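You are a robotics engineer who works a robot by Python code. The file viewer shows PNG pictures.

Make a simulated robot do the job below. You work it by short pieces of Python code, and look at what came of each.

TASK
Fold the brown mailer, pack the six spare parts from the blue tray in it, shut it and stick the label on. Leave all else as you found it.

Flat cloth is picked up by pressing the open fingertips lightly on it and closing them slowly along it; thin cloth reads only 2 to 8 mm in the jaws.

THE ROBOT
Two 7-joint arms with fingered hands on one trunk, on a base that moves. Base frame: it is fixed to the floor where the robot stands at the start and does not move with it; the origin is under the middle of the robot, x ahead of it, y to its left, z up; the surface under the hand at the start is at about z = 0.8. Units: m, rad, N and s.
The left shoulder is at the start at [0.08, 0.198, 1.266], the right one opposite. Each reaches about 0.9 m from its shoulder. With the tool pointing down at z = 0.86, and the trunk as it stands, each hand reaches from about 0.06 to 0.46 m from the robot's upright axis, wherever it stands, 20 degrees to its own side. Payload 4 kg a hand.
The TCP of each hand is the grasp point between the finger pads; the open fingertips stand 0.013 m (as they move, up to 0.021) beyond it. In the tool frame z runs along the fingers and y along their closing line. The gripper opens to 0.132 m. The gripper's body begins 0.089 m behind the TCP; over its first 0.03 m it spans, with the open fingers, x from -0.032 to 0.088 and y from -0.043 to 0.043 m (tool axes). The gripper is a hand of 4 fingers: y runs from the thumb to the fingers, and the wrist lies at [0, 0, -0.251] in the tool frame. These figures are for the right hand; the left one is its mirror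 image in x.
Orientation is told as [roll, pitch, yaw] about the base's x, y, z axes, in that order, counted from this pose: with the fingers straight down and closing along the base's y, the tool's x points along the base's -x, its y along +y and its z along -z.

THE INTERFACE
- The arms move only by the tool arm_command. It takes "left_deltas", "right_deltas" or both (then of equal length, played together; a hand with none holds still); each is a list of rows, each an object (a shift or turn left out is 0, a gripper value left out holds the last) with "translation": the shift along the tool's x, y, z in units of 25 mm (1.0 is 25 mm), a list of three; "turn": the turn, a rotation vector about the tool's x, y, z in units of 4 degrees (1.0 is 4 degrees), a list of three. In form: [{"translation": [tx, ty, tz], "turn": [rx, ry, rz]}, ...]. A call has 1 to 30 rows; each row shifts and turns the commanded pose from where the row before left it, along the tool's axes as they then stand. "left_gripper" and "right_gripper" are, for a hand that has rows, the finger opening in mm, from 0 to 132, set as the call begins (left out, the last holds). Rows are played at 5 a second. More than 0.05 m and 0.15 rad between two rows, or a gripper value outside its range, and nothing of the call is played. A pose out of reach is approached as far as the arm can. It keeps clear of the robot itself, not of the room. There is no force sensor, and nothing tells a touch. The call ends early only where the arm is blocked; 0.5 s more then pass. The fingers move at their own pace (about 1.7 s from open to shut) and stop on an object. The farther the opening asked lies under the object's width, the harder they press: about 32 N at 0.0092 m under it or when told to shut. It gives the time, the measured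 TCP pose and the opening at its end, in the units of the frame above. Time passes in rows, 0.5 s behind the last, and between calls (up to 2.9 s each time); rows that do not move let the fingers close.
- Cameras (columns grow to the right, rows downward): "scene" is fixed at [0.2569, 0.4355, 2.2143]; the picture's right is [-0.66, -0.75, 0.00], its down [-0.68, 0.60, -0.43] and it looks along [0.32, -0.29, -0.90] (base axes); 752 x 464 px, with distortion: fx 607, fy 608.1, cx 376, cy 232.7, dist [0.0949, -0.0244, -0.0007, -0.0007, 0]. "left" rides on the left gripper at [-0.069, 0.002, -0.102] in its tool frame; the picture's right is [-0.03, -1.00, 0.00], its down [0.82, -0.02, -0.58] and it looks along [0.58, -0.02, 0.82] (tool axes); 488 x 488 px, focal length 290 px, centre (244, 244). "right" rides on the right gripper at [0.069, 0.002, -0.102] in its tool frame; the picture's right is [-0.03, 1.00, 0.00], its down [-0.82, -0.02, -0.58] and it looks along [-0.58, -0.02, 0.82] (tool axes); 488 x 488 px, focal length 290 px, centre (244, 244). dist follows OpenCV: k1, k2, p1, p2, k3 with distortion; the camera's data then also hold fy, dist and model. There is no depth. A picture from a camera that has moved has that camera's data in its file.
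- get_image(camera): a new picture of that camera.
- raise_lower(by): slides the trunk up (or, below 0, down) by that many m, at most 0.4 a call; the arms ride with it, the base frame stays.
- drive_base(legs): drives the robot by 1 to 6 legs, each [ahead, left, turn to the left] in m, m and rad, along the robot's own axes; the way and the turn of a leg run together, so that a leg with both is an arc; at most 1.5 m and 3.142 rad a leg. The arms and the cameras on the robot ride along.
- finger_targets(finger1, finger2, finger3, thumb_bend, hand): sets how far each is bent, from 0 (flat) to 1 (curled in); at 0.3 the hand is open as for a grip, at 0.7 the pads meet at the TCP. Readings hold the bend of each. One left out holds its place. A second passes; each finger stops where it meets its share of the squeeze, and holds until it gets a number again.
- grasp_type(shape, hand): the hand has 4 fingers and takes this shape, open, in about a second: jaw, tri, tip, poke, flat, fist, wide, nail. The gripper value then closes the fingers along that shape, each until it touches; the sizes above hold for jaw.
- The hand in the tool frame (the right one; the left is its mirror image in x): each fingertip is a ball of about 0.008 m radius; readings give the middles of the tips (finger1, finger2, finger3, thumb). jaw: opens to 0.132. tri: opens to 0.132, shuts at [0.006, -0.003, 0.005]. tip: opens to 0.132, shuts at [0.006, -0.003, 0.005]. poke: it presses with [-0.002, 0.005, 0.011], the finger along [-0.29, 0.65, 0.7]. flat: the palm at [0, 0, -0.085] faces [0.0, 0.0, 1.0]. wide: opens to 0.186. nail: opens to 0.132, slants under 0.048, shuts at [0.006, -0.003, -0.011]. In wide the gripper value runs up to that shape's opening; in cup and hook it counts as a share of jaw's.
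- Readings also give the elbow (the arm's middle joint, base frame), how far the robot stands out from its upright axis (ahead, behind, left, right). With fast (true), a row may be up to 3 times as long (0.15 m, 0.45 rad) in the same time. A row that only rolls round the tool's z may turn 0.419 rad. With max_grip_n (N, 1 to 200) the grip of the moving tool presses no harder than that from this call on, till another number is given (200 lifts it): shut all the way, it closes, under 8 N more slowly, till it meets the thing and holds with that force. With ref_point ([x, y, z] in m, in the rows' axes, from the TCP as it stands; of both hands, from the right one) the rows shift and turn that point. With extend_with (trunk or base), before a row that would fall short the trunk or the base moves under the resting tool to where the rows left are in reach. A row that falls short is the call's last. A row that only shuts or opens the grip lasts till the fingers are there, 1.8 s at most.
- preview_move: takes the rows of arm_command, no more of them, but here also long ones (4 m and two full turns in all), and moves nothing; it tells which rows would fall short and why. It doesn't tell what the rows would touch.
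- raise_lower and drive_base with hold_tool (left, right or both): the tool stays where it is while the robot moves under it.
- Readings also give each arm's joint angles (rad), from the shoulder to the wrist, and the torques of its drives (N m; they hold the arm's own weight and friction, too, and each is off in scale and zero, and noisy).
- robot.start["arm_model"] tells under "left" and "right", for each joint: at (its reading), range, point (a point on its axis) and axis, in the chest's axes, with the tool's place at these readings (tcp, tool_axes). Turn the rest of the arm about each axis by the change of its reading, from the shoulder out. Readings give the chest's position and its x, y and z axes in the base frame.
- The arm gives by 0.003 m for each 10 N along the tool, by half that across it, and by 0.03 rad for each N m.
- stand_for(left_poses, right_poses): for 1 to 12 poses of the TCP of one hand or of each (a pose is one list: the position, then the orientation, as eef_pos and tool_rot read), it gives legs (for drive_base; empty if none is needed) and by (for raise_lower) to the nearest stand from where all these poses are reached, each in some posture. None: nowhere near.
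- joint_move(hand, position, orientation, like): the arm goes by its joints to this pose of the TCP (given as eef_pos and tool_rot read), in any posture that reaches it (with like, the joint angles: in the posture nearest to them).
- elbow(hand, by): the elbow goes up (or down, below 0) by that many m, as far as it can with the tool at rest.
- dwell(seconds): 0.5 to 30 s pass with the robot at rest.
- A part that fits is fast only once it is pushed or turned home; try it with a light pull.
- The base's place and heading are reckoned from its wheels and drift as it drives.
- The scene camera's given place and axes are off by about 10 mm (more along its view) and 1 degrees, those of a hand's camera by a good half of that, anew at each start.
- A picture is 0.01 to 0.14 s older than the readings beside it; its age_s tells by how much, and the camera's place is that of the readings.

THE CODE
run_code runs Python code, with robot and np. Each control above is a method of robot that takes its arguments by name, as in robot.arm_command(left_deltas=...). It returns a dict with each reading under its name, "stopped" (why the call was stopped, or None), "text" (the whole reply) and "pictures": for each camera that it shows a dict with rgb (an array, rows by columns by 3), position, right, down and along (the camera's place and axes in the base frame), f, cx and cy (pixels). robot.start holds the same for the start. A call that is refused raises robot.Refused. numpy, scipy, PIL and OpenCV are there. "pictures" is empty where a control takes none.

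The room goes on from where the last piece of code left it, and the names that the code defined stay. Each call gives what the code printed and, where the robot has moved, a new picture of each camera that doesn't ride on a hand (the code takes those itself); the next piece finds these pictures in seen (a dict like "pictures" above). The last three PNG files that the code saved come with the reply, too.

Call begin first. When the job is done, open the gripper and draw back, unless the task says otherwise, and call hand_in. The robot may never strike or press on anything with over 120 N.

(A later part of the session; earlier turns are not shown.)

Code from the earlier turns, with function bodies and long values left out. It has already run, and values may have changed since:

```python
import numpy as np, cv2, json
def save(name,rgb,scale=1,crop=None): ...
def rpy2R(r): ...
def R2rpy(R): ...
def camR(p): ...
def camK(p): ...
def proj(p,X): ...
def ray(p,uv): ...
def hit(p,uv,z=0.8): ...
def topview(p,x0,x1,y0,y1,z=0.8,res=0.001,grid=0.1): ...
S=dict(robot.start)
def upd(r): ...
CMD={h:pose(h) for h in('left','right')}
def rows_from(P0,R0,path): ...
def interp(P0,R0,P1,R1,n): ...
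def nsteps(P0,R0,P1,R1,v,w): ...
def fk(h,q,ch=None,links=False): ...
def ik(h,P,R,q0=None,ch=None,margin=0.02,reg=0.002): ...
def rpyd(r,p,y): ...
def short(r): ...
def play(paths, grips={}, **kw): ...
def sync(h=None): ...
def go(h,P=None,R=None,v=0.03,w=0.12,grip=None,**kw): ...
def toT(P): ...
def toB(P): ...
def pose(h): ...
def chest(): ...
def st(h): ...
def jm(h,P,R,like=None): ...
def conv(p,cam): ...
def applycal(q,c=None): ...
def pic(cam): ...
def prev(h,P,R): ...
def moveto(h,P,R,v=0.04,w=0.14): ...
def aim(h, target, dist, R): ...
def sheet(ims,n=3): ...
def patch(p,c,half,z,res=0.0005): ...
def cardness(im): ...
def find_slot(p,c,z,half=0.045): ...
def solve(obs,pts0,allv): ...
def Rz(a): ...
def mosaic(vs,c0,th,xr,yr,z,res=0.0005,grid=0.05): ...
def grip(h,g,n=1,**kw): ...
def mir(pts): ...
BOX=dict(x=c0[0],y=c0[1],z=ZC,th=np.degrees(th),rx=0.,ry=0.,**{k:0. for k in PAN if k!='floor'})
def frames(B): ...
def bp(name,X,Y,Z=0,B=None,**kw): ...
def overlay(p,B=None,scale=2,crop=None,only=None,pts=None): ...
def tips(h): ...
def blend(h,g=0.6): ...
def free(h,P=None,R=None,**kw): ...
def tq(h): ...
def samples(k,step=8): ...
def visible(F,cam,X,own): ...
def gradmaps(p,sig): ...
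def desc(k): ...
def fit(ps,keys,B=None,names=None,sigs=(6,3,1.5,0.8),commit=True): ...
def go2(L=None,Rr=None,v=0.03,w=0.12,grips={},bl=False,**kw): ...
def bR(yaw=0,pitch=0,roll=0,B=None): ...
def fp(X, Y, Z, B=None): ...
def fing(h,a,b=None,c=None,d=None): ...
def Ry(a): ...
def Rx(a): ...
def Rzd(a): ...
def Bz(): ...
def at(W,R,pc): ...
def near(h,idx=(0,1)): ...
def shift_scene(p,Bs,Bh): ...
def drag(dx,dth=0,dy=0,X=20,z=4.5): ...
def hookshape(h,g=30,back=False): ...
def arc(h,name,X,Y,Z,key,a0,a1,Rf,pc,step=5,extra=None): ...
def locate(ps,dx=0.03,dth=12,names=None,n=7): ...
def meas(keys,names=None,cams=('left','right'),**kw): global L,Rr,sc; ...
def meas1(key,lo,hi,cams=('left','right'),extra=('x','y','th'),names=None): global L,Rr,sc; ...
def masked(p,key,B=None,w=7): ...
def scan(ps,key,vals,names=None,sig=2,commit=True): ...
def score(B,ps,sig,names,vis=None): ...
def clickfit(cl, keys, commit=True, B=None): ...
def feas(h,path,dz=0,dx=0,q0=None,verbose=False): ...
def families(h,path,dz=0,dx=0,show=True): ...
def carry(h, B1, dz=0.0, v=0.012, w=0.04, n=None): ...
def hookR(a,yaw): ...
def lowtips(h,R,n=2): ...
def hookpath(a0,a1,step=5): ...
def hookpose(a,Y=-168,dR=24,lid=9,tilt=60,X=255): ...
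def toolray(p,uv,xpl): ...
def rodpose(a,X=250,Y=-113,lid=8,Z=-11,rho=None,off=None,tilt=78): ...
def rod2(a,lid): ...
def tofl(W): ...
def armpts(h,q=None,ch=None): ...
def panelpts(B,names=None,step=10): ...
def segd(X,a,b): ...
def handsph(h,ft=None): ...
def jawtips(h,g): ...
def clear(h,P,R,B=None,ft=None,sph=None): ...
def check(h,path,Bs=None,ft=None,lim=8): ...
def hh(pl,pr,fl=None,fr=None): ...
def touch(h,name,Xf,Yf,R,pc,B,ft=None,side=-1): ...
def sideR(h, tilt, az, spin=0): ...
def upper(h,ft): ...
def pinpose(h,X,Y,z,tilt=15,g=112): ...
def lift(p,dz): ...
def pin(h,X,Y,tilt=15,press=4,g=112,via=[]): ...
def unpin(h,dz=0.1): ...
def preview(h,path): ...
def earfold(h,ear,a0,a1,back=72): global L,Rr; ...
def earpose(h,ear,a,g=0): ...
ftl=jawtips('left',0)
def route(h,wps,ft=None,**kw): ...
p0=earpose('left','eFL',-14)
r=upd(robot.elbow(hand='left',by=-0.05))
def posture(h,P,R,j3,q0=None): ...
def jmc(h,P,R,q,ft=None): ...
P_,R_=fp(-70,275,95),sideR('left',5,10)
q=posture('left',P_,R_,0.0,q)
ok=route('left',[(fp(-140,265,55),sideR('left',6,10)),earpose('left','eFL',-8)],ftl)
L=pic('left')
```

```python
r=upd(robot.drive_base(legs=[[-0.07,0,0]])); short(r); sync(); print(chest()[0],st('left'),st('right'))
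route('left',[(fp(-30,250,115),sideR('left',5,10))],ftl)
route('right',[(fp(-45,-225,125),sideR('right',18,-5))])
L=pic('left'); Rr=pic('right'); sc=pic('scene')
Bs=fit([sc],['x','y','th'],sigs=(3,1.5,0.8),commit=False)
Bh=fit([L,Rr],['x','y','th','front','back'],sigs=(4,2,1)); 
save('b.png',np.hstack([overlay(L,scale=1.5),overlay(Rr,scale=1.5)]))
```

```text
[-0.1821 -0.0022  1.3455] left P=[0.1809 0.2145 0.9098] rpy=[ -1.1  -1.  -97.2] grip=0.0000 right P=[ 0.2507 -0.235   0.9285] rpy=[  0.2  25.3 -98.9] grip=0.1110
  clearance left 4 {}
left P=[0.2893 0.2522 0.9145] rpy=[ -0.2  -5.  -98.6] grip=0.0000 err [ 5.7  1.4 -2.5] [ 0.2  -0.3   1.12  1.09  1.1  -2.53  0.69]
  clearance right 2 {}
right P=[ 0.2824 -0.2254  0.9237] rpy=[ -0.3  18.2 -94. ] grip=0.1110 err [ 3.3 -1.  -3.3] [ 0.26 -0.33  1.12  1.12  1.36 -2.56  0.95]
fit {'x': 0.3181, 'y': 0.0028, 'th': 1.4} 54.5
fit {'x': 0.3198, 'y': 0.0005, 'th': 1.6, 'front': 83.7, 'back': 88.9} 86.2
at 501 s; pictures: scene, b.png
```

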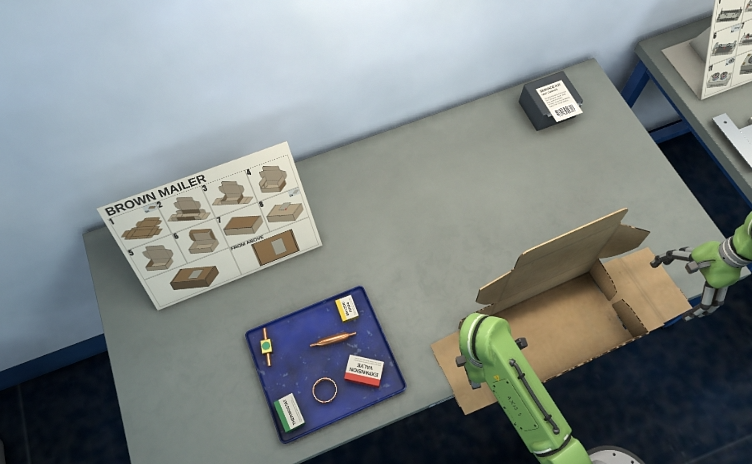

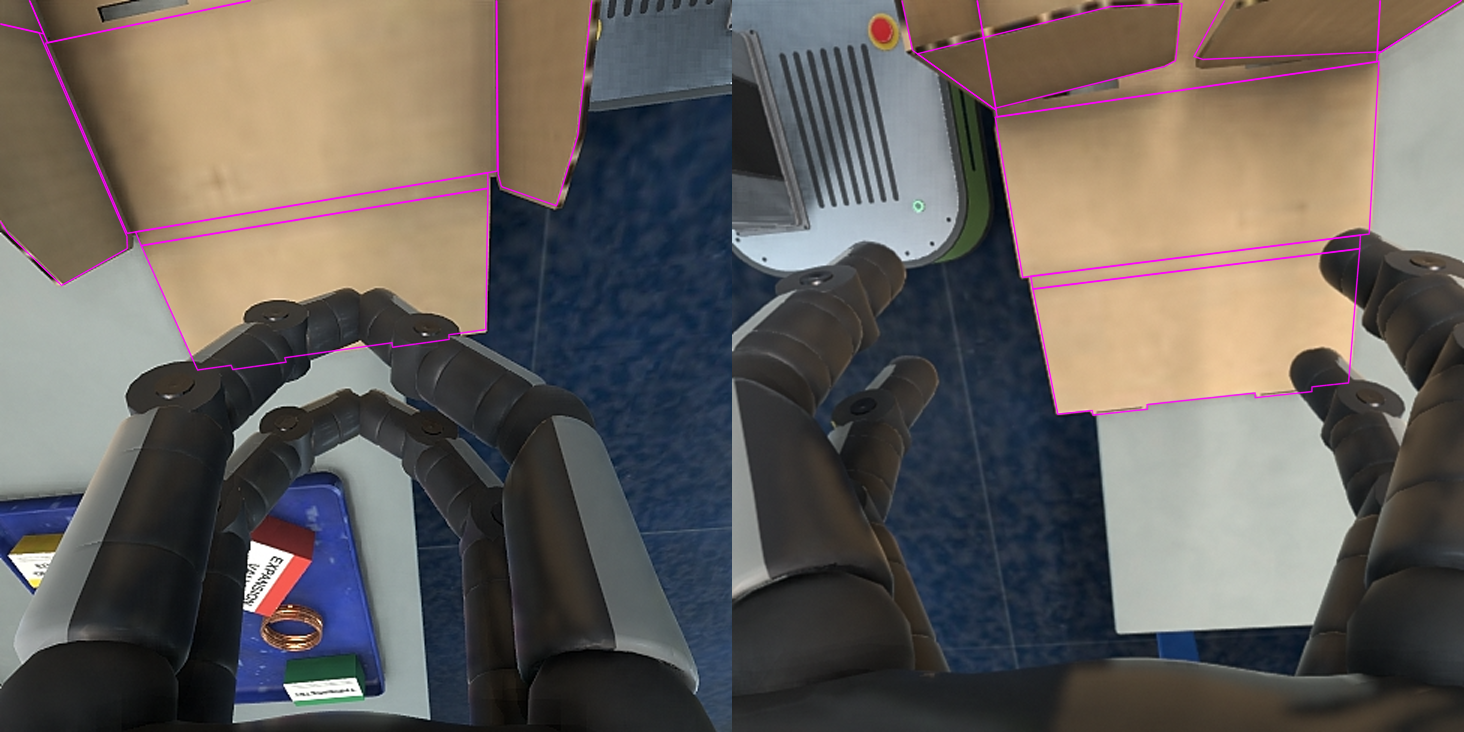

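```python
sc=shift_scene(sc,Bs,Bh)
pin('right',-3,-45,via=[pinpose('right',-45,-70,110)])
ok=route('left',[(fp(-140,265,60),sideR('left',8,10)),earpose('left','eFL',-8)],ftl)
if ok: L=earfold('left','eFL',-5,135,back=76)
```

```text
clearance right 11 {}
right P=[ 0.3167 -0.0291  0.8305] rpy=[ -0.2  15.  -88.5] grip=0.1110 err [-0.8 -0.6 -3. ] [-0.25 -0.08  0.78  0.97  0.9  -1.97  0.88]
right P=[ 0.3191 -0.0275  0.8217] rpy=[  0.2  14.8 -88.4] grip=0.1115 err [1.5 1.1 5.2]
[-0.82  6.17  8.68  2.86  0.01 -0.05 -0.05]
  clearance left 7 {}
STOPPED: stopped in row 7 (left hand): the arm was blocked (arm near the robot's body); the commanded pose is now the measured one
  !! stopped in row 7 (left hand): the arm was blocked (arm near the robot's body); the commanded pose is now the measured one
left P=[0.1706 0.2406 0.8563] rpy=[  0.3  -9.7 -98.7] grip=0.0000 err [ 5.8 29.1  9.5] [ 0.31 -0.72  1.06  1.4   0.99 -2.28  0.4 ]
at 506 s; pictures: scene
```

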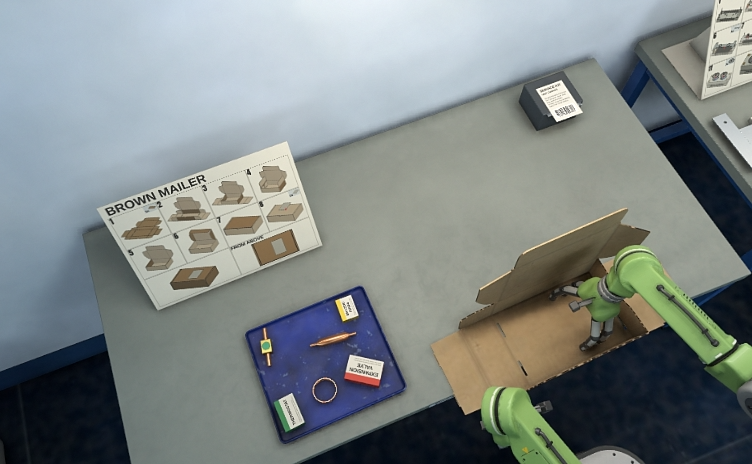

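```python
print(tofl(CMD['left'][0]),tofl(earpose('left','eFL',0)[0]),clear('left',*CMD['left'])['eFL'])
P_,R_=earpose('left','eFL',6)
go('left',P_,R_,v=0.01); print(S['left_joint angles'])
if not S['stopped']: L=earfold('left','eFL',11,135,back=76)
```

```text
[[-142.4481  244.1933   54.3   ]] [[-135.3271  222.3629   46.3152]] (17, 'mid0')
left P=[0.1865 0.2228 0.8496] rpy=[ -0.2 -12.6 -98.5] grip=0.0000 err [-0.4 -0.2  0.5]
[0.271, -0.651, 1.051, 1.306, 1.007, -2.248, 0.426]
eFL peaks [(98.0, np.float64(4.2)), (96.0, np.float64(3.8)), (90.0, np.float64(2.8))]
fit {'x': 0.3256, 'y': -0.0014, 'th': 1.3, 'front': 83.5, 'eFL': 96.5} 16.1
at 515 s; pictures: scene, b.png
```

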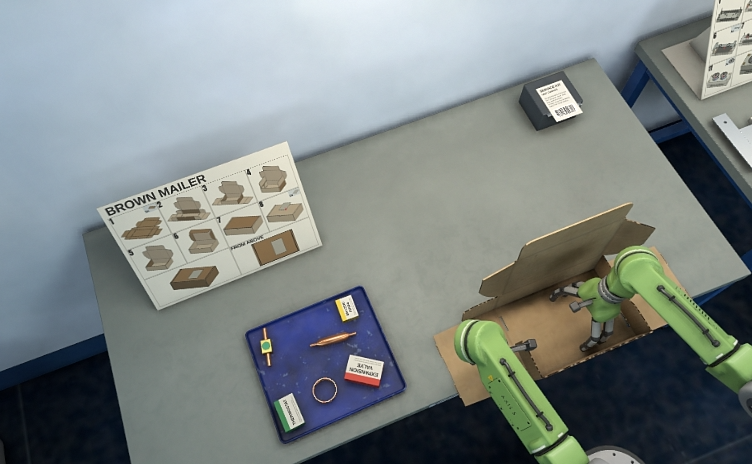

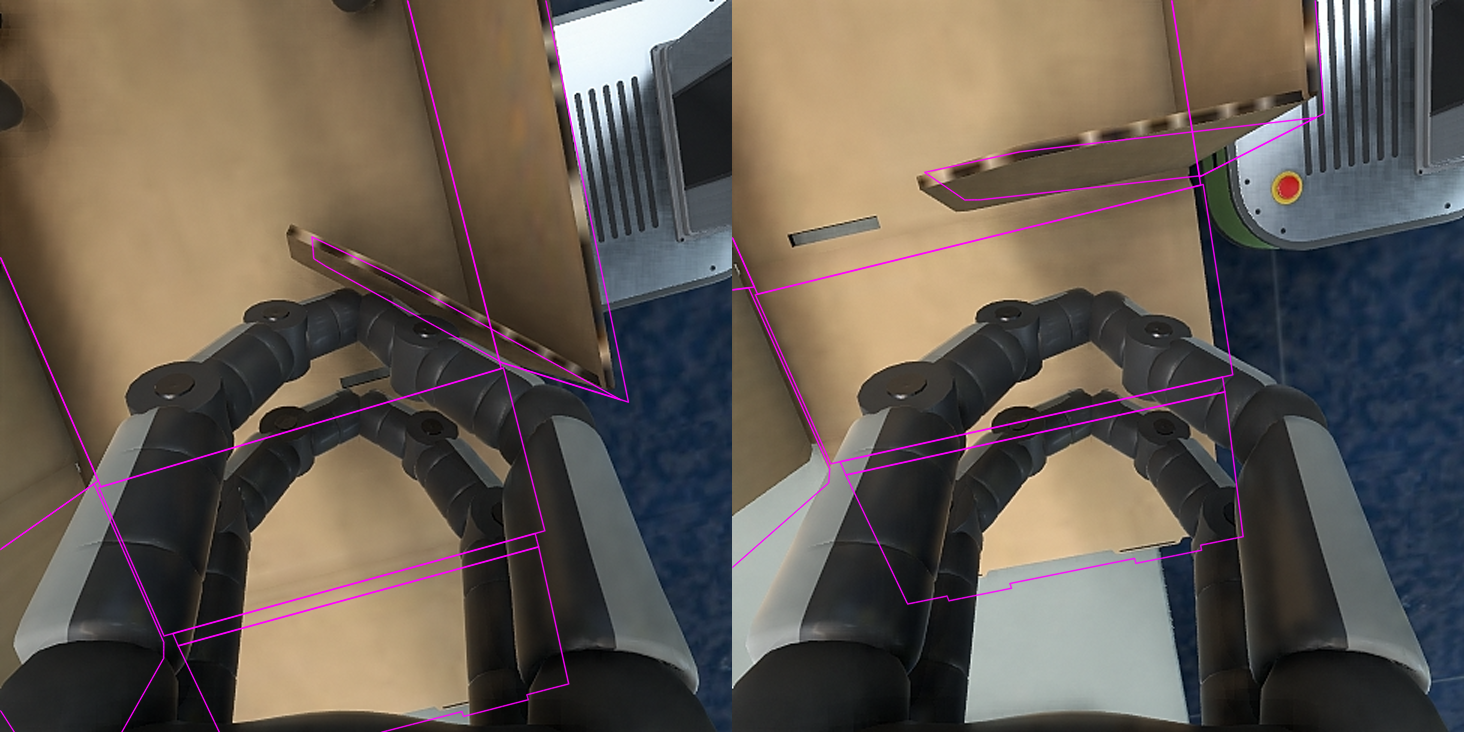

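```python
sc=pic('scene'); Rr=pic('right')
BOX.update(eFL=88.)
fit([sc],['x','y','th'],sigs=(3,1.5,0.8)); fit([L,Rr],['x','y','th'],sigs=(3,1.5,0.8)); scan([L],'eFL',np.arange(70,105,1.)); fit([L,Rr],['x','y','th','front','eFL','back'],sigs=(1.5,0.8))
save('b.png',np.hstack([overlay(L,scale=1.5),overlay(Rr,scale=1.5)]))
A=np.arange(-12,141,7); path=[earpose('left','eBL',a) for a in A]
for dz in(0,-0.04,-0.07): print(dz,feas('left',interp(*CMD['left'],*path[0],8)+path,dz)[0])
print(chest()[0])
```

```text
fit {'x': 0.3262, 'y': -0.0112, 'th': -0.4} 40.6
fit {'x': 0.3258, 'y': -0.0101, 'th': -0.4} 59.6
eFL peaks [(90.0, np.float64(6.4)), (88.0, np.float64(4.8)), (84.0, np.float64(2.7))]
fit {'x': 0.326, 'y': -0.0108, 'th': -0.2, 'front': 81.8, 'eFL': 88.8, 'back': 90.0} 65.8
0 0.02866741540731346
-0.04 0.006655577033804383
-0.07 0.0001387993642492069
[-0.1766 -0.0014  1.3613]
at 515 s; pictures: b.png
```

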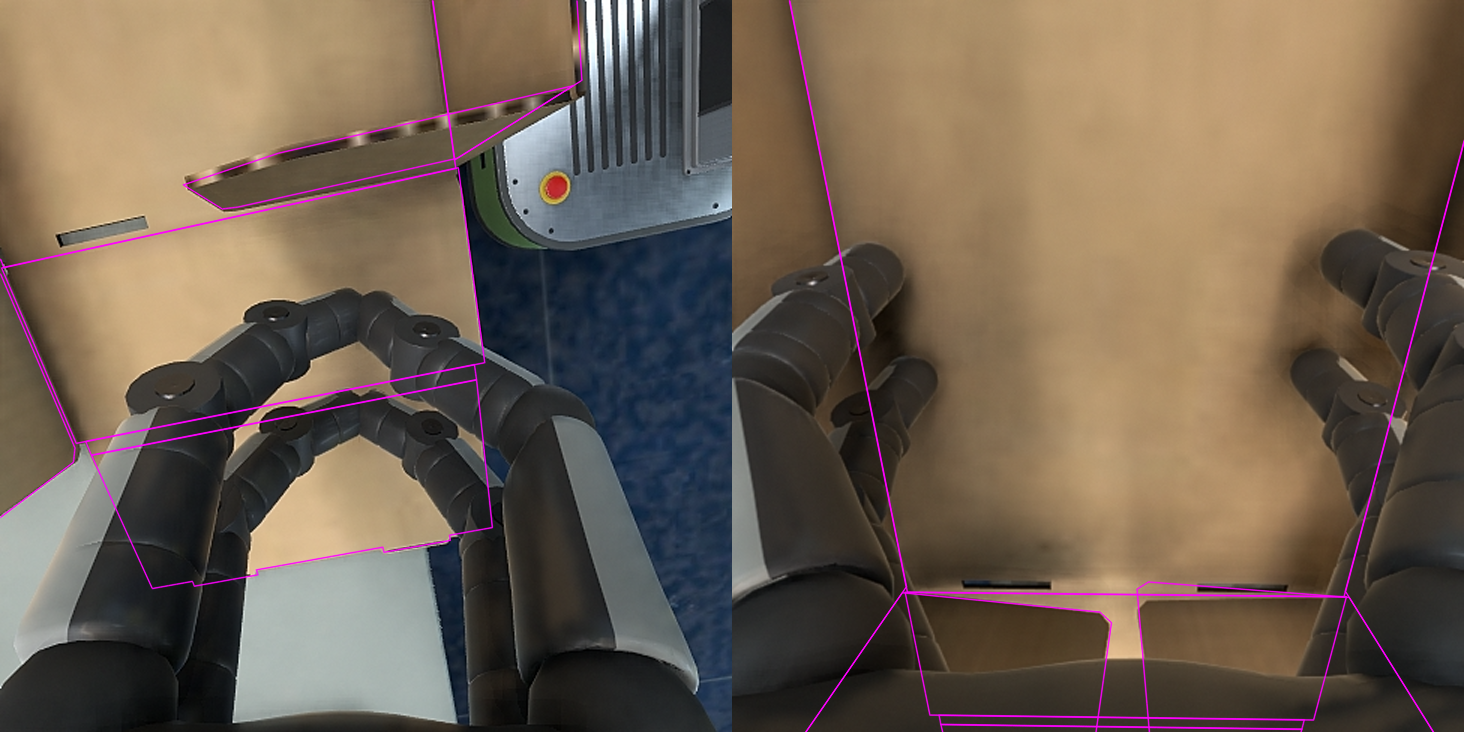

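```python
go('right',CMD['right'][0]-[0,0,0.003]); print(tq('right'))
L=earfold('left','eFL',80,134,back=76); save('c.png',overlay(L,scale=1.5))
route('left',[(fp(0,270,70),sideR('left',35,-5))],ftl)
go('right',CMD['right'][0]+[0,0,0.015],v=0.008)
r=upd(robot.raise_lower(by=-0.075,hold_tool='both')); short(r); sync(); print(chest()[0],st('left'),st('right'))
go('right',*pinpose('right',-3,-35,2),v=0.006); print(tq('right'))
A=np.arange(-10,141,7); path=[earpose('left','eBL',a) for a in A]
check('left',path,[{**BOX,'eBL':a} for a in A],ftl); print(hh(path[-1],CMD['right']))
p_=route('left',[(fp(135,265,55),path[0][1])]+path,run=False)
```

```text
right P=[ 0.3213 -0.0286  0.8217] rpy=[  0.3  14.9 -88.5] grip=0.1116 err [ 3.7 -0.1  8.2]
[-0.54  6.89  8.64  3.41  0.11 -0.05 -0.02]
eFL peaks [(95.0, np.float64(5.9)), (92.0, np.float64(4.9)), (88.0, np.float64(3.2))]
fit {'x': 0.3229, 'y': -0.0107, 'th': -1.0, 'front': 81.5, 'eFL': 92.8} 45.4
  clearance left 4 {}
left P=[0.3266 0.2592 0.8703] rpy=[  0.2 -35.  -85.8] grip=0.0000 err [-1.  -0.1 -1.7] [ 0.47 -0.    0.93  0.63  1.37 -2.22  0.46]
right P=[ 0.3195 -0.0274  0.832 ] rpy=[  0.2  15.  -88.4] grip=0.1117 err [1.9 1.1 3.5]
  !! right hand out of reach, approached as far as the arm can: row 1
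[-0.1759 -0.0002  1.3167] left P=[0.3268 0.2599 0.8712] rpy=[  0.2 -34.9 -85.9] grip=0.0000 right P=[ 0.3198 -0.0294  0.8335] rpy=[  0.1  15.  -88.4] grip=0.1122
right P=[ 0.3215 -0.0264  0.8208] rpy=[  0.2  14.6 -90.5] grip=0.1122 err [1.9 3.1 7.3]
[-0.93  4.32  6.55  1.08 -0.13 -0.29  0.18]
  clearance left 22 {'eFL': (-10, 'mid2', 19), 'eBL': (0, 'mid3', 0)}
(49, 'prox3', 'cam')
  clearance left 28 {'eFL': (-10, 'mid2', 25), 'eBL': (-8, 'dist3', 10)}
  PREVIEW left hand would fall short: row 5 (row 5: the arm is stretched; short by 0.005 m and 0.0 rad; another posture of the arm reaches the last pose; with extend_with the robot looks for a place from which the rows are in reach)
at 527 s; pictures: scene, b.png, c.png
```

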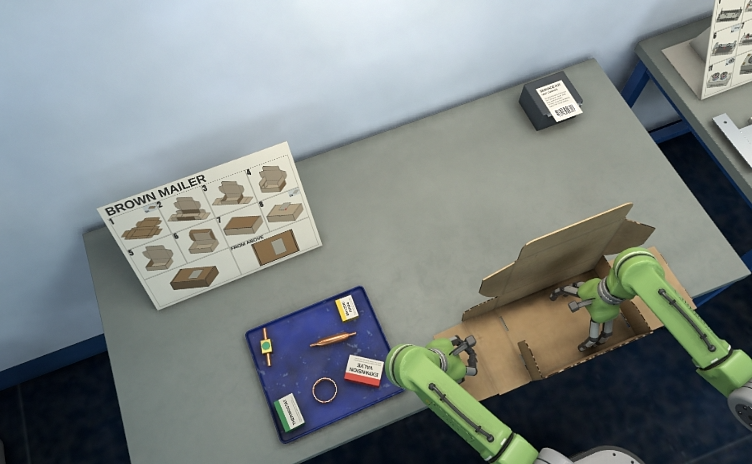

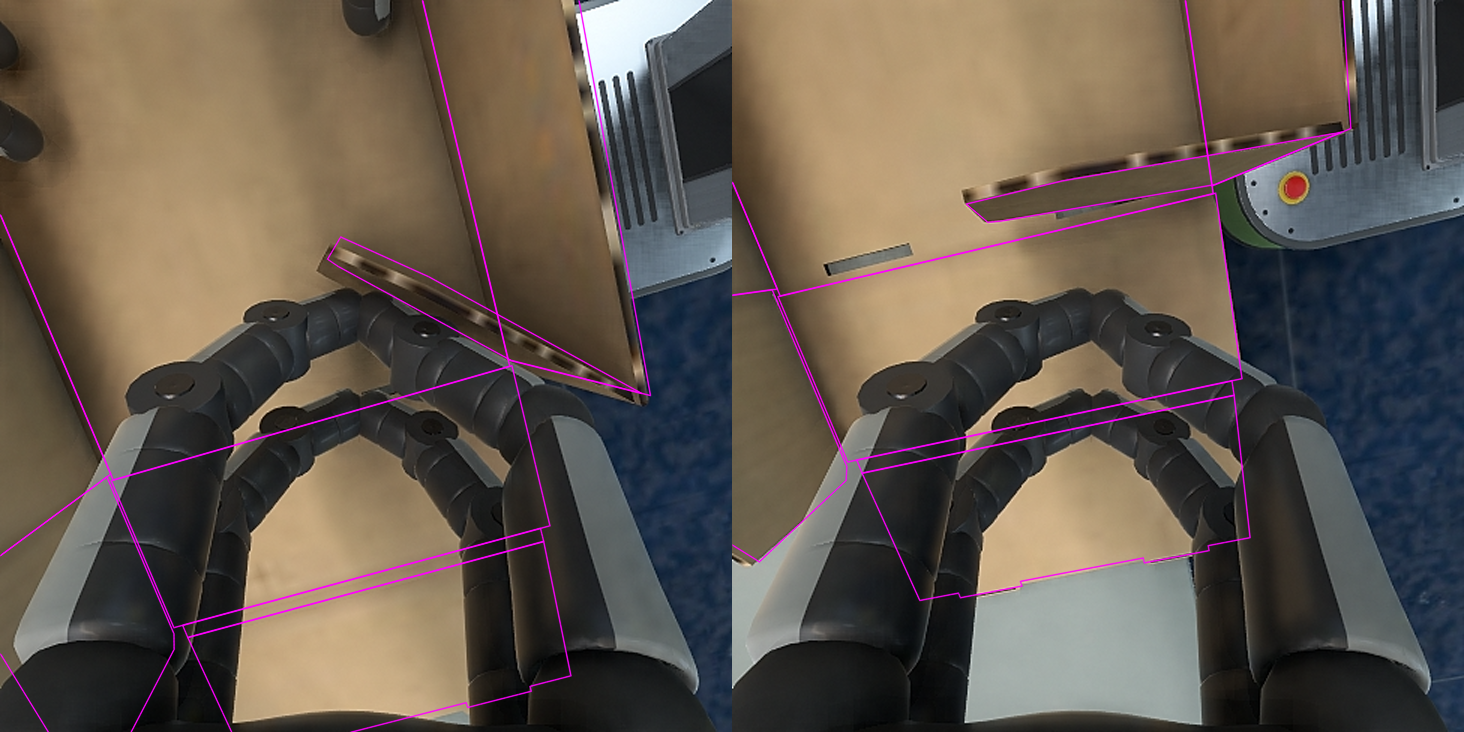

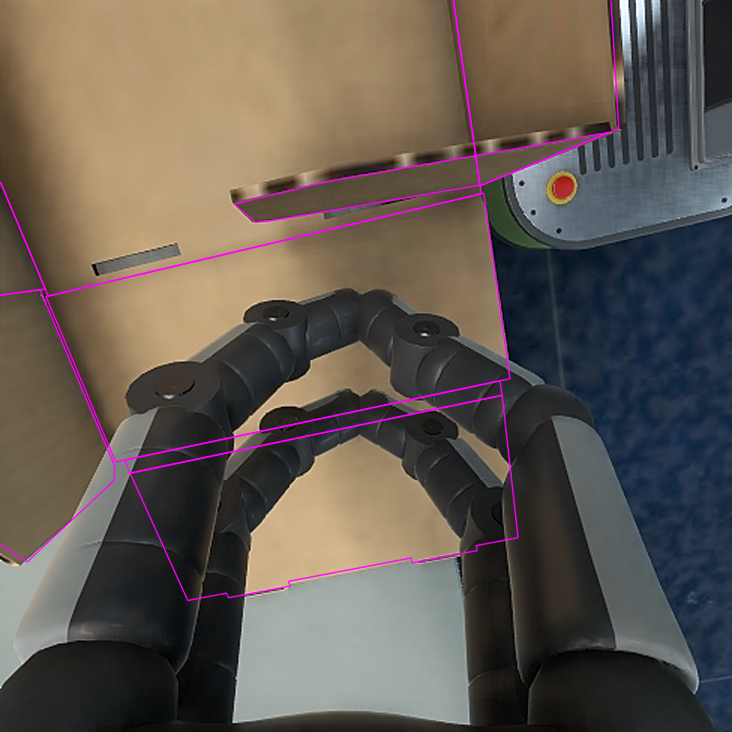

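```python
def earpose(h,ear,a,g=0):
    s_=-1 if h=='right' else 1; u=np.clip(a/128,0,1.1); ft=jawtips(h,g)
    if ear[1]=='B': R=sideR(h,np.interp(a,[60,110],[38,21]),np.interp(a,[0,100],[-12,-30])); X=144; r_=206
    else: R=sideR(h,12+13*u,10+8*u); X=-142; r_=204
    return touch(h,ear,X,s_*r_,R,upper(h,ft),{**BOX,ear:a},ft)
L=pic('left'); fit([L],['x','y','th','eBL'],sigs=(3,1.5,0.8))
p0=earpose('left','eBL',-9)
if route('left',[(fp(135,265,55),p0[1]),p0],ftl): L=earfold('left','eBL',-4,133,back=72)
```

```text
fit {'x': 0.3254, 'y': -0.0097, 'th': -0.7, 'eBL': -2.6} 42.8
  clearance left 7 {}
left P=[0.4666 0.202  0.848 ] rpy=[  0.1 -37.8 -78.7] grip=0.0000 err [-0.4 -2.4  1.1] [ 0.29  0.61  0.41  0.42  1.24 -1.84  0.43]
eBL peaks [(88.0, np.float64(6.8)), (69.0, np.float64(2.1)), (77.0, np.float64(1.8))]
fit {'x': 0.3223, 'y': -0.0089, 'th': -1.5, 'back': 87.0, 'eBL': 88.0} 47.8
at 537 s; pictures: scene, b.png
```

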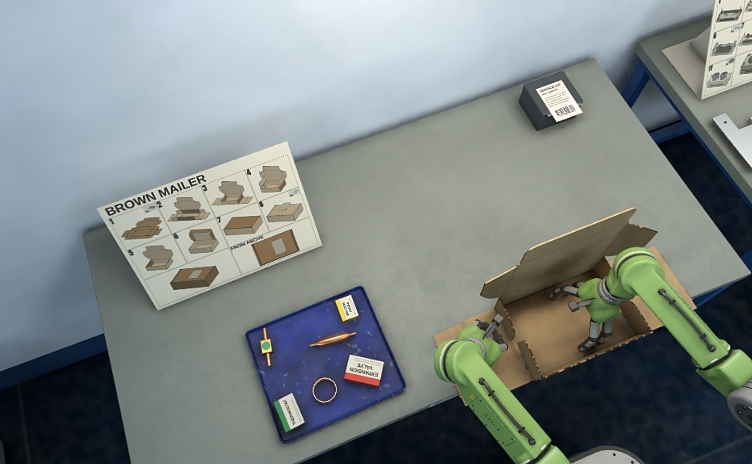

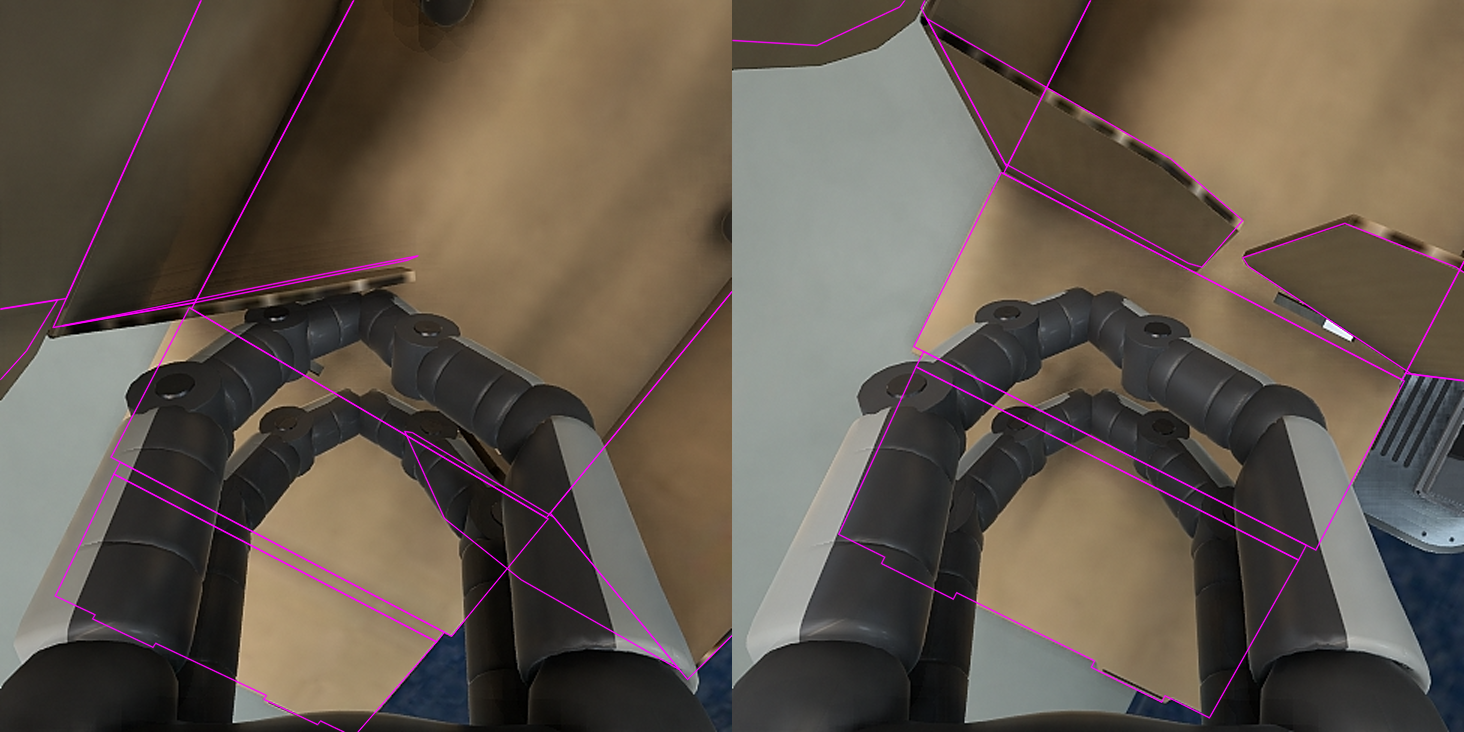

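```python
BOX.update(x=0.3232,y=-0.009,th=-1.2)
L=earfold('left','eBL',80,137,back=72); scan([L],'eFL',np.arange(80,110,1.))
unpin('right',0.10)
sc=pic('scene'); Rr=pic('right'); fit([sc,L,Rr],['x','y','th','back','lid','front','dR','dL'],sigs=(2,1))
save('a.png',overlay(sc,scale=3,crop=(410,170,720,440)))
```

```text
eBL peaks [(95.0, np.float64(7.5)), (78.0, np.float64(2.6)), (71.0, np.float64(1.7))]
fit {'x': 0.3249, 'y': -0.0098, 'th': -0.7, 'back': 86.5, 'eBL': 94.1} 47.7
eFL peaks [(93.0, np.float64(6.9)), (88.0, np.float64(2.1)), (81.0, np.float64(1.2))]
right P=[ 0.3187 -0.0277  0.8292] rpy=[ -0.2  14.8 -91. ] grip=0.1105 err [-0.9  1.8  0.7]
right P=[ 0.3173 -0.0279  0.9136] rpy=[ -0.1  14.8 -91. ] grip=0.1119 err [-2.2  1.6  0.1]
fit {'x': 0.3264, 'y': -0.0096, 'th': -0.5, 'back': 89.4, 'lid': -3.1, 'front': 81.3, 'dR': 33.6, 'dL': 1.1} 168.1
at 544 s; pictures: scene, b.png, a.png
```

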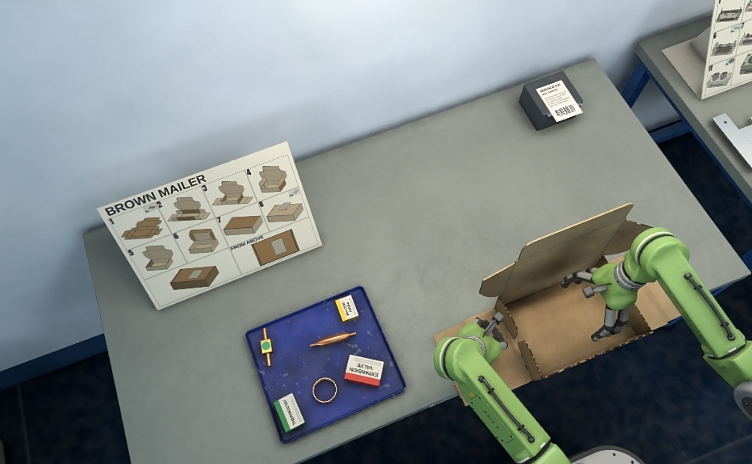

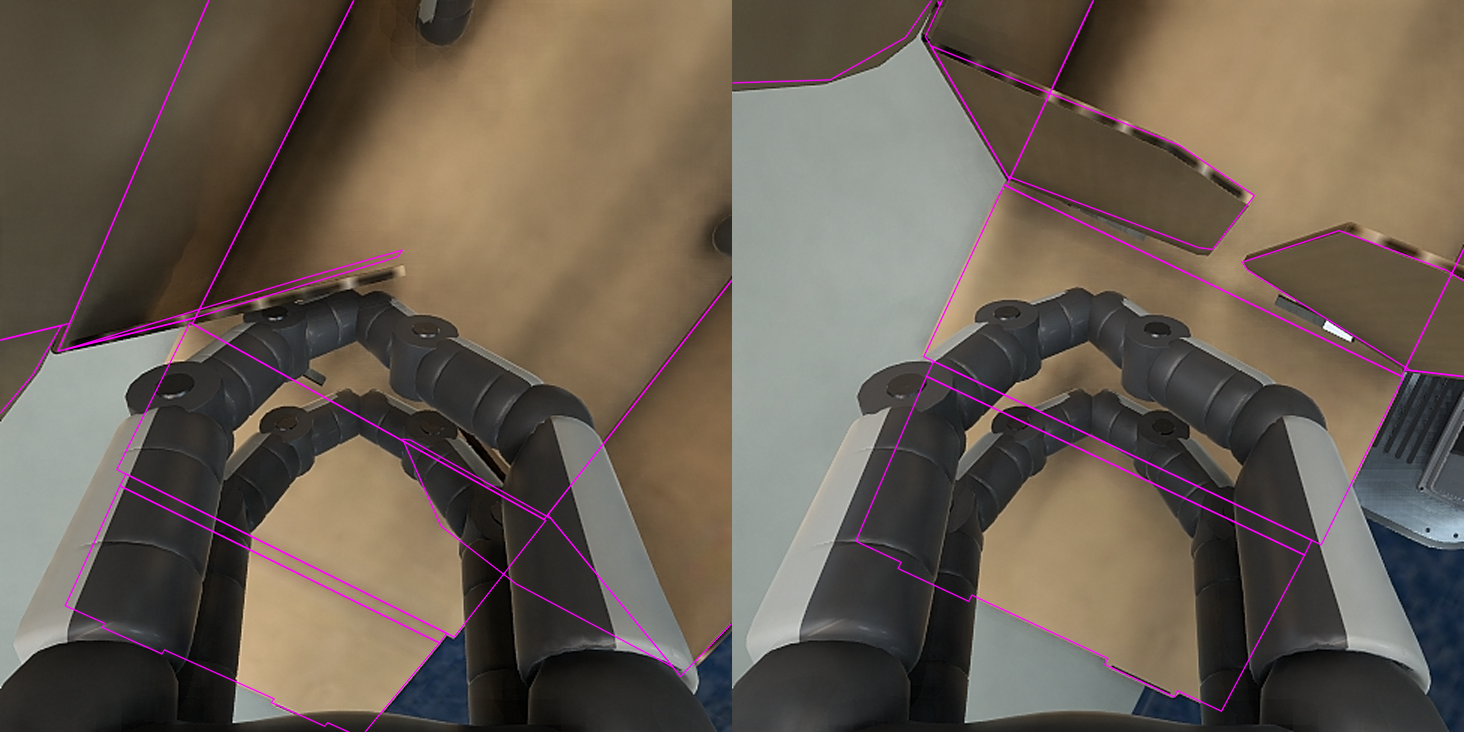

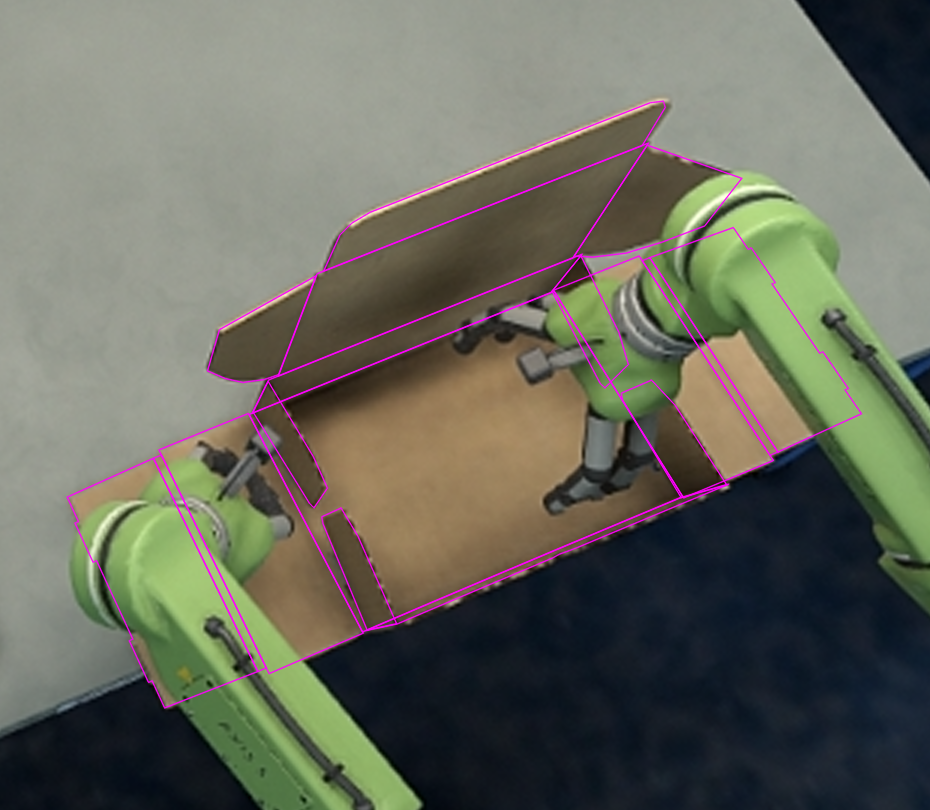

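```python
BOX.update(back=88.,lid=-1.5)
Re=Bz()@Ry(-22)@Rzd(-3)@rpyd(0,0,-180)
Pe=bp('eBL',146,186,0)
print(tofl(Pe))
ok=route('left',[(fp(-10,215,110),Bz()@Ry(-15)@Rx(-15)@rpyd(0,0,-130))],ftl)
grip('left',50,5)
ok=ok and route('left',[(Pe+Bz()@np.array([-0.025,0,0.065]),Re),(Pe,Re)],jawtips('left',50))
L=pic('left'); save('b.png',overlay(L,scale=1.5))
```

```text
[[ 43.047  131.3414  55.7424]]
  clearance left 11 {}
left P=[0.3173 0.2053 0.9114] rpy=[  21.4   -1.7 -132.9] grip=0.0000 err [-0.9 -0.2 -0.6] [ 0.22 -0.41  1.1   1.32  1.14 -2.25 -0.04]
  clearance left 12 {}
left P=[0.3725 0.1227 0.8572] rpy=[ -1.5  21.8 176.1] grip=0.0500 err [ 2.   1.3 -0.5] [-0.19 -0.2   0.72  1.41  0.54 -1.9  -0.84]
at 551 s; pictures: scene, b.png
```

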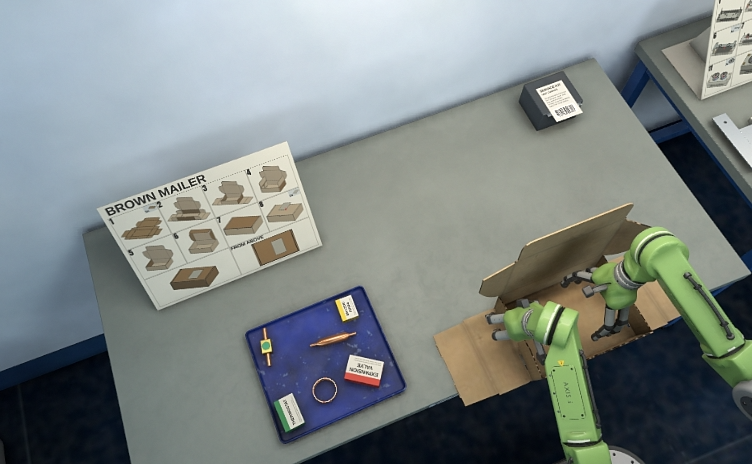

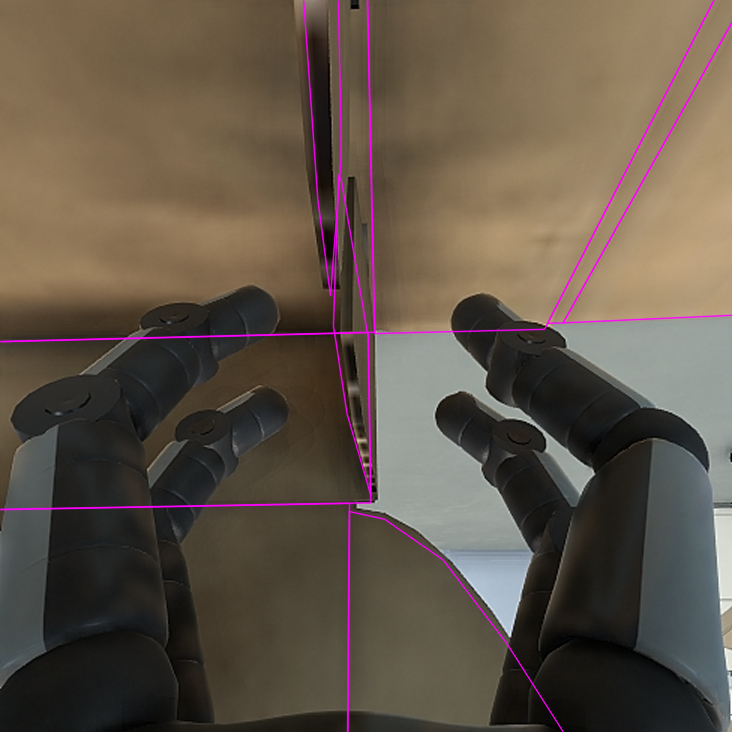

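```python
grip('left',0,6,max_grip_n=30); t0=tq('left')
go('left',CMD['left'][0]-[0,0,0.006],v=0.003); print(tq('left')-t0)
ftr=jawtips('right',0)
def lidpush(a,Xf=325,Yf=-70):
    R=Bz()@Ry(-(42+0.2*a))@Rx(12)@rpyd(0,0,180); return touch('right','lid',Xf,Yf,R,upper('right',ftr),{**BOX,'lid':a},ftr,side=1)
A=np.arange(10,-50,-5.); path=[lidpush(a) for a in A]
check('right',path,[{**BOX,'lid':a} for a in A],ftr); print([hh(CMD['left'],p,None,ftr) for p in path[::4]])
grip('right',0,8)
wps=[(fp(-20,-60,150),Bz()@Ry(-15)@Rx(15)@rpyd(0,0,230)),path[0]]
p_=route('right',wps+path[1:],ftr,run=False); print(feas('right',p_)[1][::4].round(2))
```

```text
left P=[0.3715 0.1212 0.8544] rpy=[ -1.4  22.2 176.1] grip=0.0000 err [-0.2 -0.9  3. ]
[-0.78 -4.09 -2.57 -1.73  0.28 -0.05 -0.1 ]
  clearance right 12 {'lid': (0, 'tip0', 0)}
[(123, 'wrist', 'prox2'), (136, 'wrist', 'body'), (158, 'wrist', 'body')]
  clearance right 25 {'lid': (-11, 'prox1', 21), 'dR': (-4, 'body', 23), 'tuck': (-31, 'wrist', 24)}
[[-0.24 -0.21  1.15  1.03  1.14 -2.35  1.32]
 [-0.19 -0.44  1.27  1.23  1.03 -2.23  1.63]
 [-0.16 -0.54  1.26  1.4   0.88 -2.    1.86]
 [-0.2  -0.56  1.22  1.52  0.63 -1.73  2.14]
 [-0.19 -0.38  1.22  1.33  0.61 -1.73  2.24]
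 [-0.16 -0.12  1.15  1.08  0.64 -1.73  2.22]
 [-0.14  0.12  1.    0.87  0.64 -1.67  2.17]]
at 561 s; pictures: scene
```

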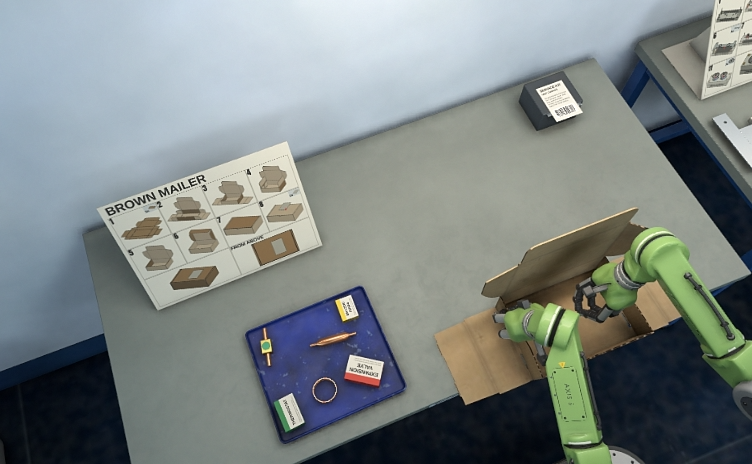

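```python
go('left',CMD['left'][0]-[0,0,0.003],v=0.003); print(tq('left')-t0)
path=[lidpush(a,Yf=-25) for a in A]; print([hh(CMD['left'],p,None,ftr) for p in path[::4]])
if route('right',[(fp(-20,-50,150),Bz()@Ry(-15)@Rx(15)@rpyd(0,0,230)),path[0]],ftr):
    play({'right':path[1:]}); sc1=pic('scene')
    play({'right':path[::-1][1:-1]})
    sc=pic('scene'); L=pic('left'); Rr=pic('right')
    scan([sc],'lid',np.arange(-40,10,1.)); fit([sc],['x','y','th','lid'],sigs=(2,1))
    save('a.png',np.hstack([overlay(sc1,{**BOX,'lid':-45},scale=2.2,crop=(410,130,720,440)),overlay(sc,scale=2.2,crop=(410,130,720,440))])); save('b.png',overlay(L,scale=1.5))
```

```text
left P=[0.3707 0.1204 0.8539] rpy=[ -1.4  22.6 176.2] grip=0.0002 err [-1.  -1.7  5.5]
[ 0.07 -6.46 -4.29 -3.35  0.2  -0.29 -0.07]
[(80, 'wrist', 'prox2'), (95, 'wrist', 'body'), (121, 'wrist', 'body')]
  clearance right 14 {}
right P=[ 0.3751 -0.0358  1.0238] rpy=[-12.   44.1 179.5] grip=0.0000 err [1.  0.2 0.6] [-0.36 -0.54  1.23  1.46  0.44 -1.63  2.33]
lid peaks [(7.0, np.float64(7.4)), (3.0, np.float64(6.4)), (-28.0, np.float64(4.0))]
fit {'x': 0.3215, 'y': -0.0195, 'th': 2.0, 'lid': 5.8} 11.5
at 571 s; pictures: scene, a.png, b.png
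```

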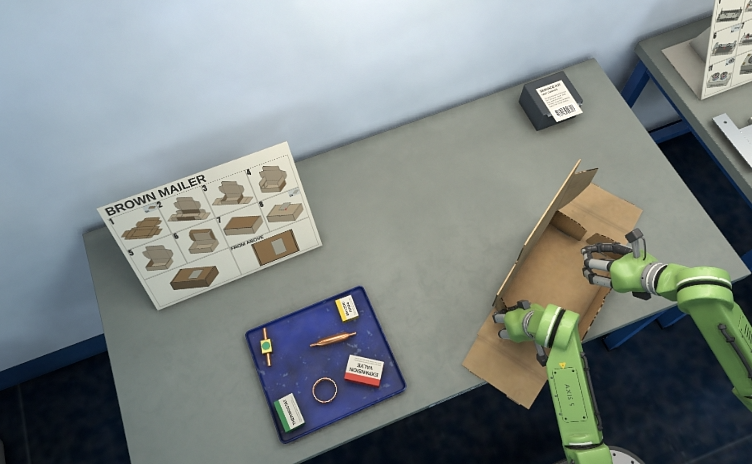

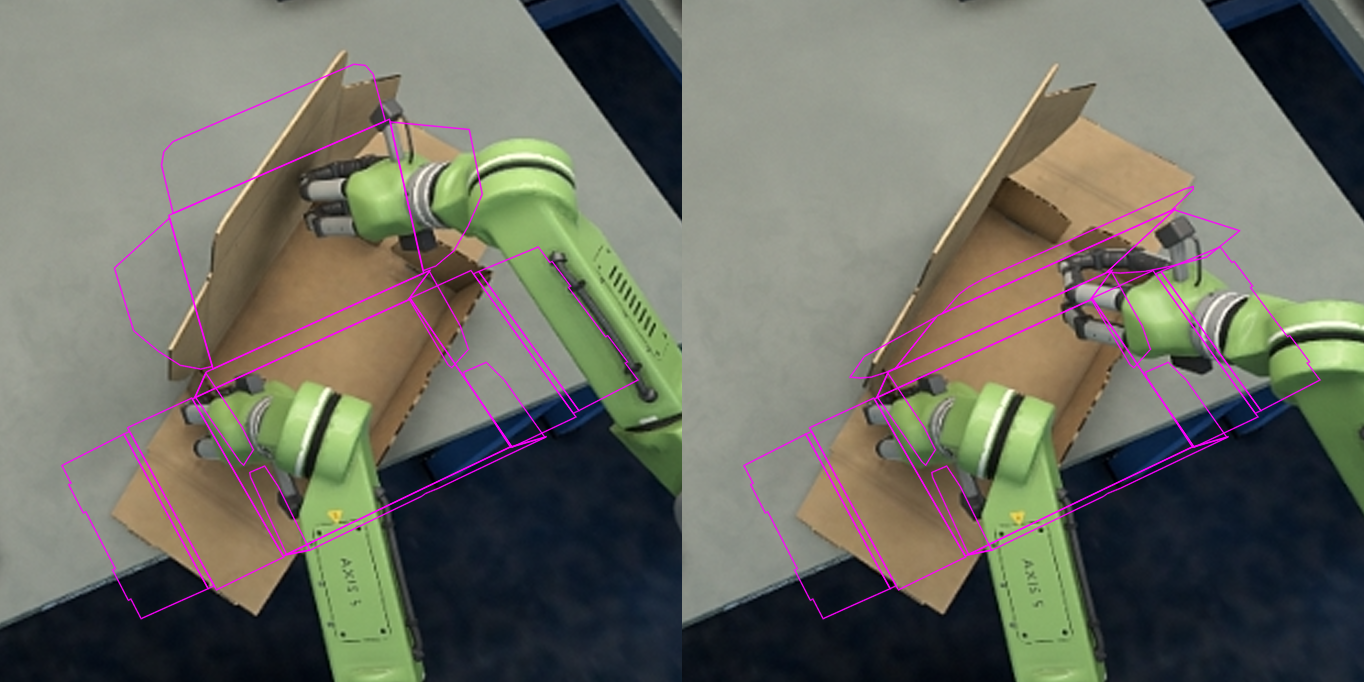

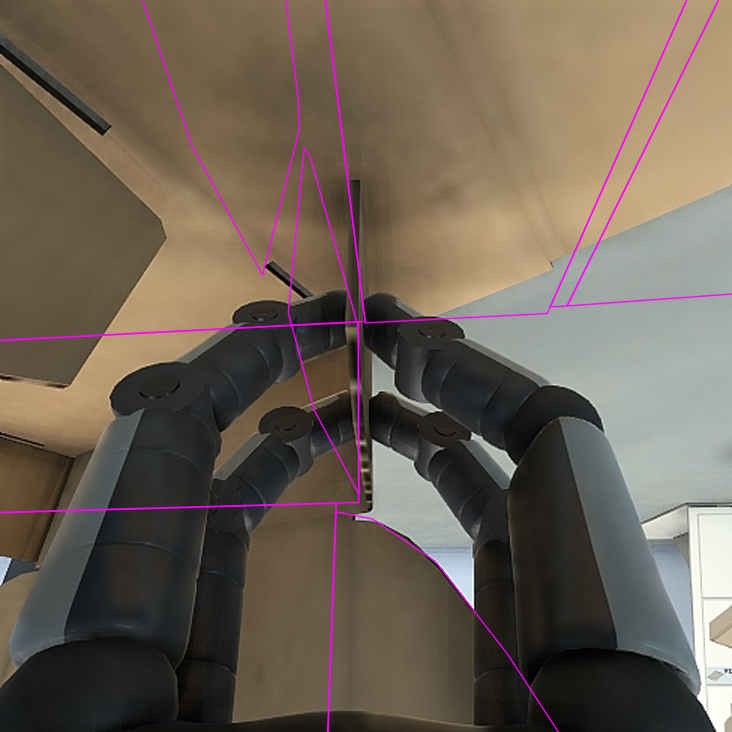

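```python
go('left',CMD['left'][0]+[0,0,0.007],v=0.004)
grip('left',44,6,max_grip_n=200)
free('left',CMD['left'][0]-0.09*CMD['left'][1][:,2],v=0.015)
sc=pic('scene'); L=pic('left'); Rr=pic('right')
BOX.update(lid=-2.,back=88.,eBL=70.)
clickfit([(sc,'iL',(-86,300),(528,408)),(sc,'iL',(86,300),(463,365)),(sc,'iR',(-86,-300),(643,210)),(sc,'iR',(86,-300),(592,183))],['x','y','th'])
fit([sc,L,Rr],['x','y','th','back','lid','front'],sigs=(3,1.5,0.8)); scan([L],'eBL',np.arange(40,100,1.))
save('a.png',overlay(sc,scale=3,crop=(410,130,720,440))); save('b.png',np.hstack([overlay(L,scale=1.5),overlay(Rr,scale=1.5)]))
```

```text
left P=[0.3697 0.1212 0.8556] rpy=[ -1.3  22.1 176.3] grip=0.0002 err [-2.  -0.9  0.2]
left P=[0.3359 0.1219 0.9403] rpy=[ -1.5  22.  176.2] grip=0.0444 err [-2.3 -0.3  1.4]
click {'x': 0.4094, 'y': -0.0475, 'th': 31.2} [ 0.6  1.9 -0.7 -1.4  5.5  2.9 -5.7 -4.2]
fit {'x': 0.4161, 'y': -0.0423, 'th': 32.9, 'back': 88.9, 'lid': -3.4, 'front': 80.8} 185.9
eBL peaks [(69.0, np.float64(6.6)), (51.0, np.float64(2.2)), (42.0, np.float64(1.6))]
at 576 s; pictures: scene, a.png, b.png
```

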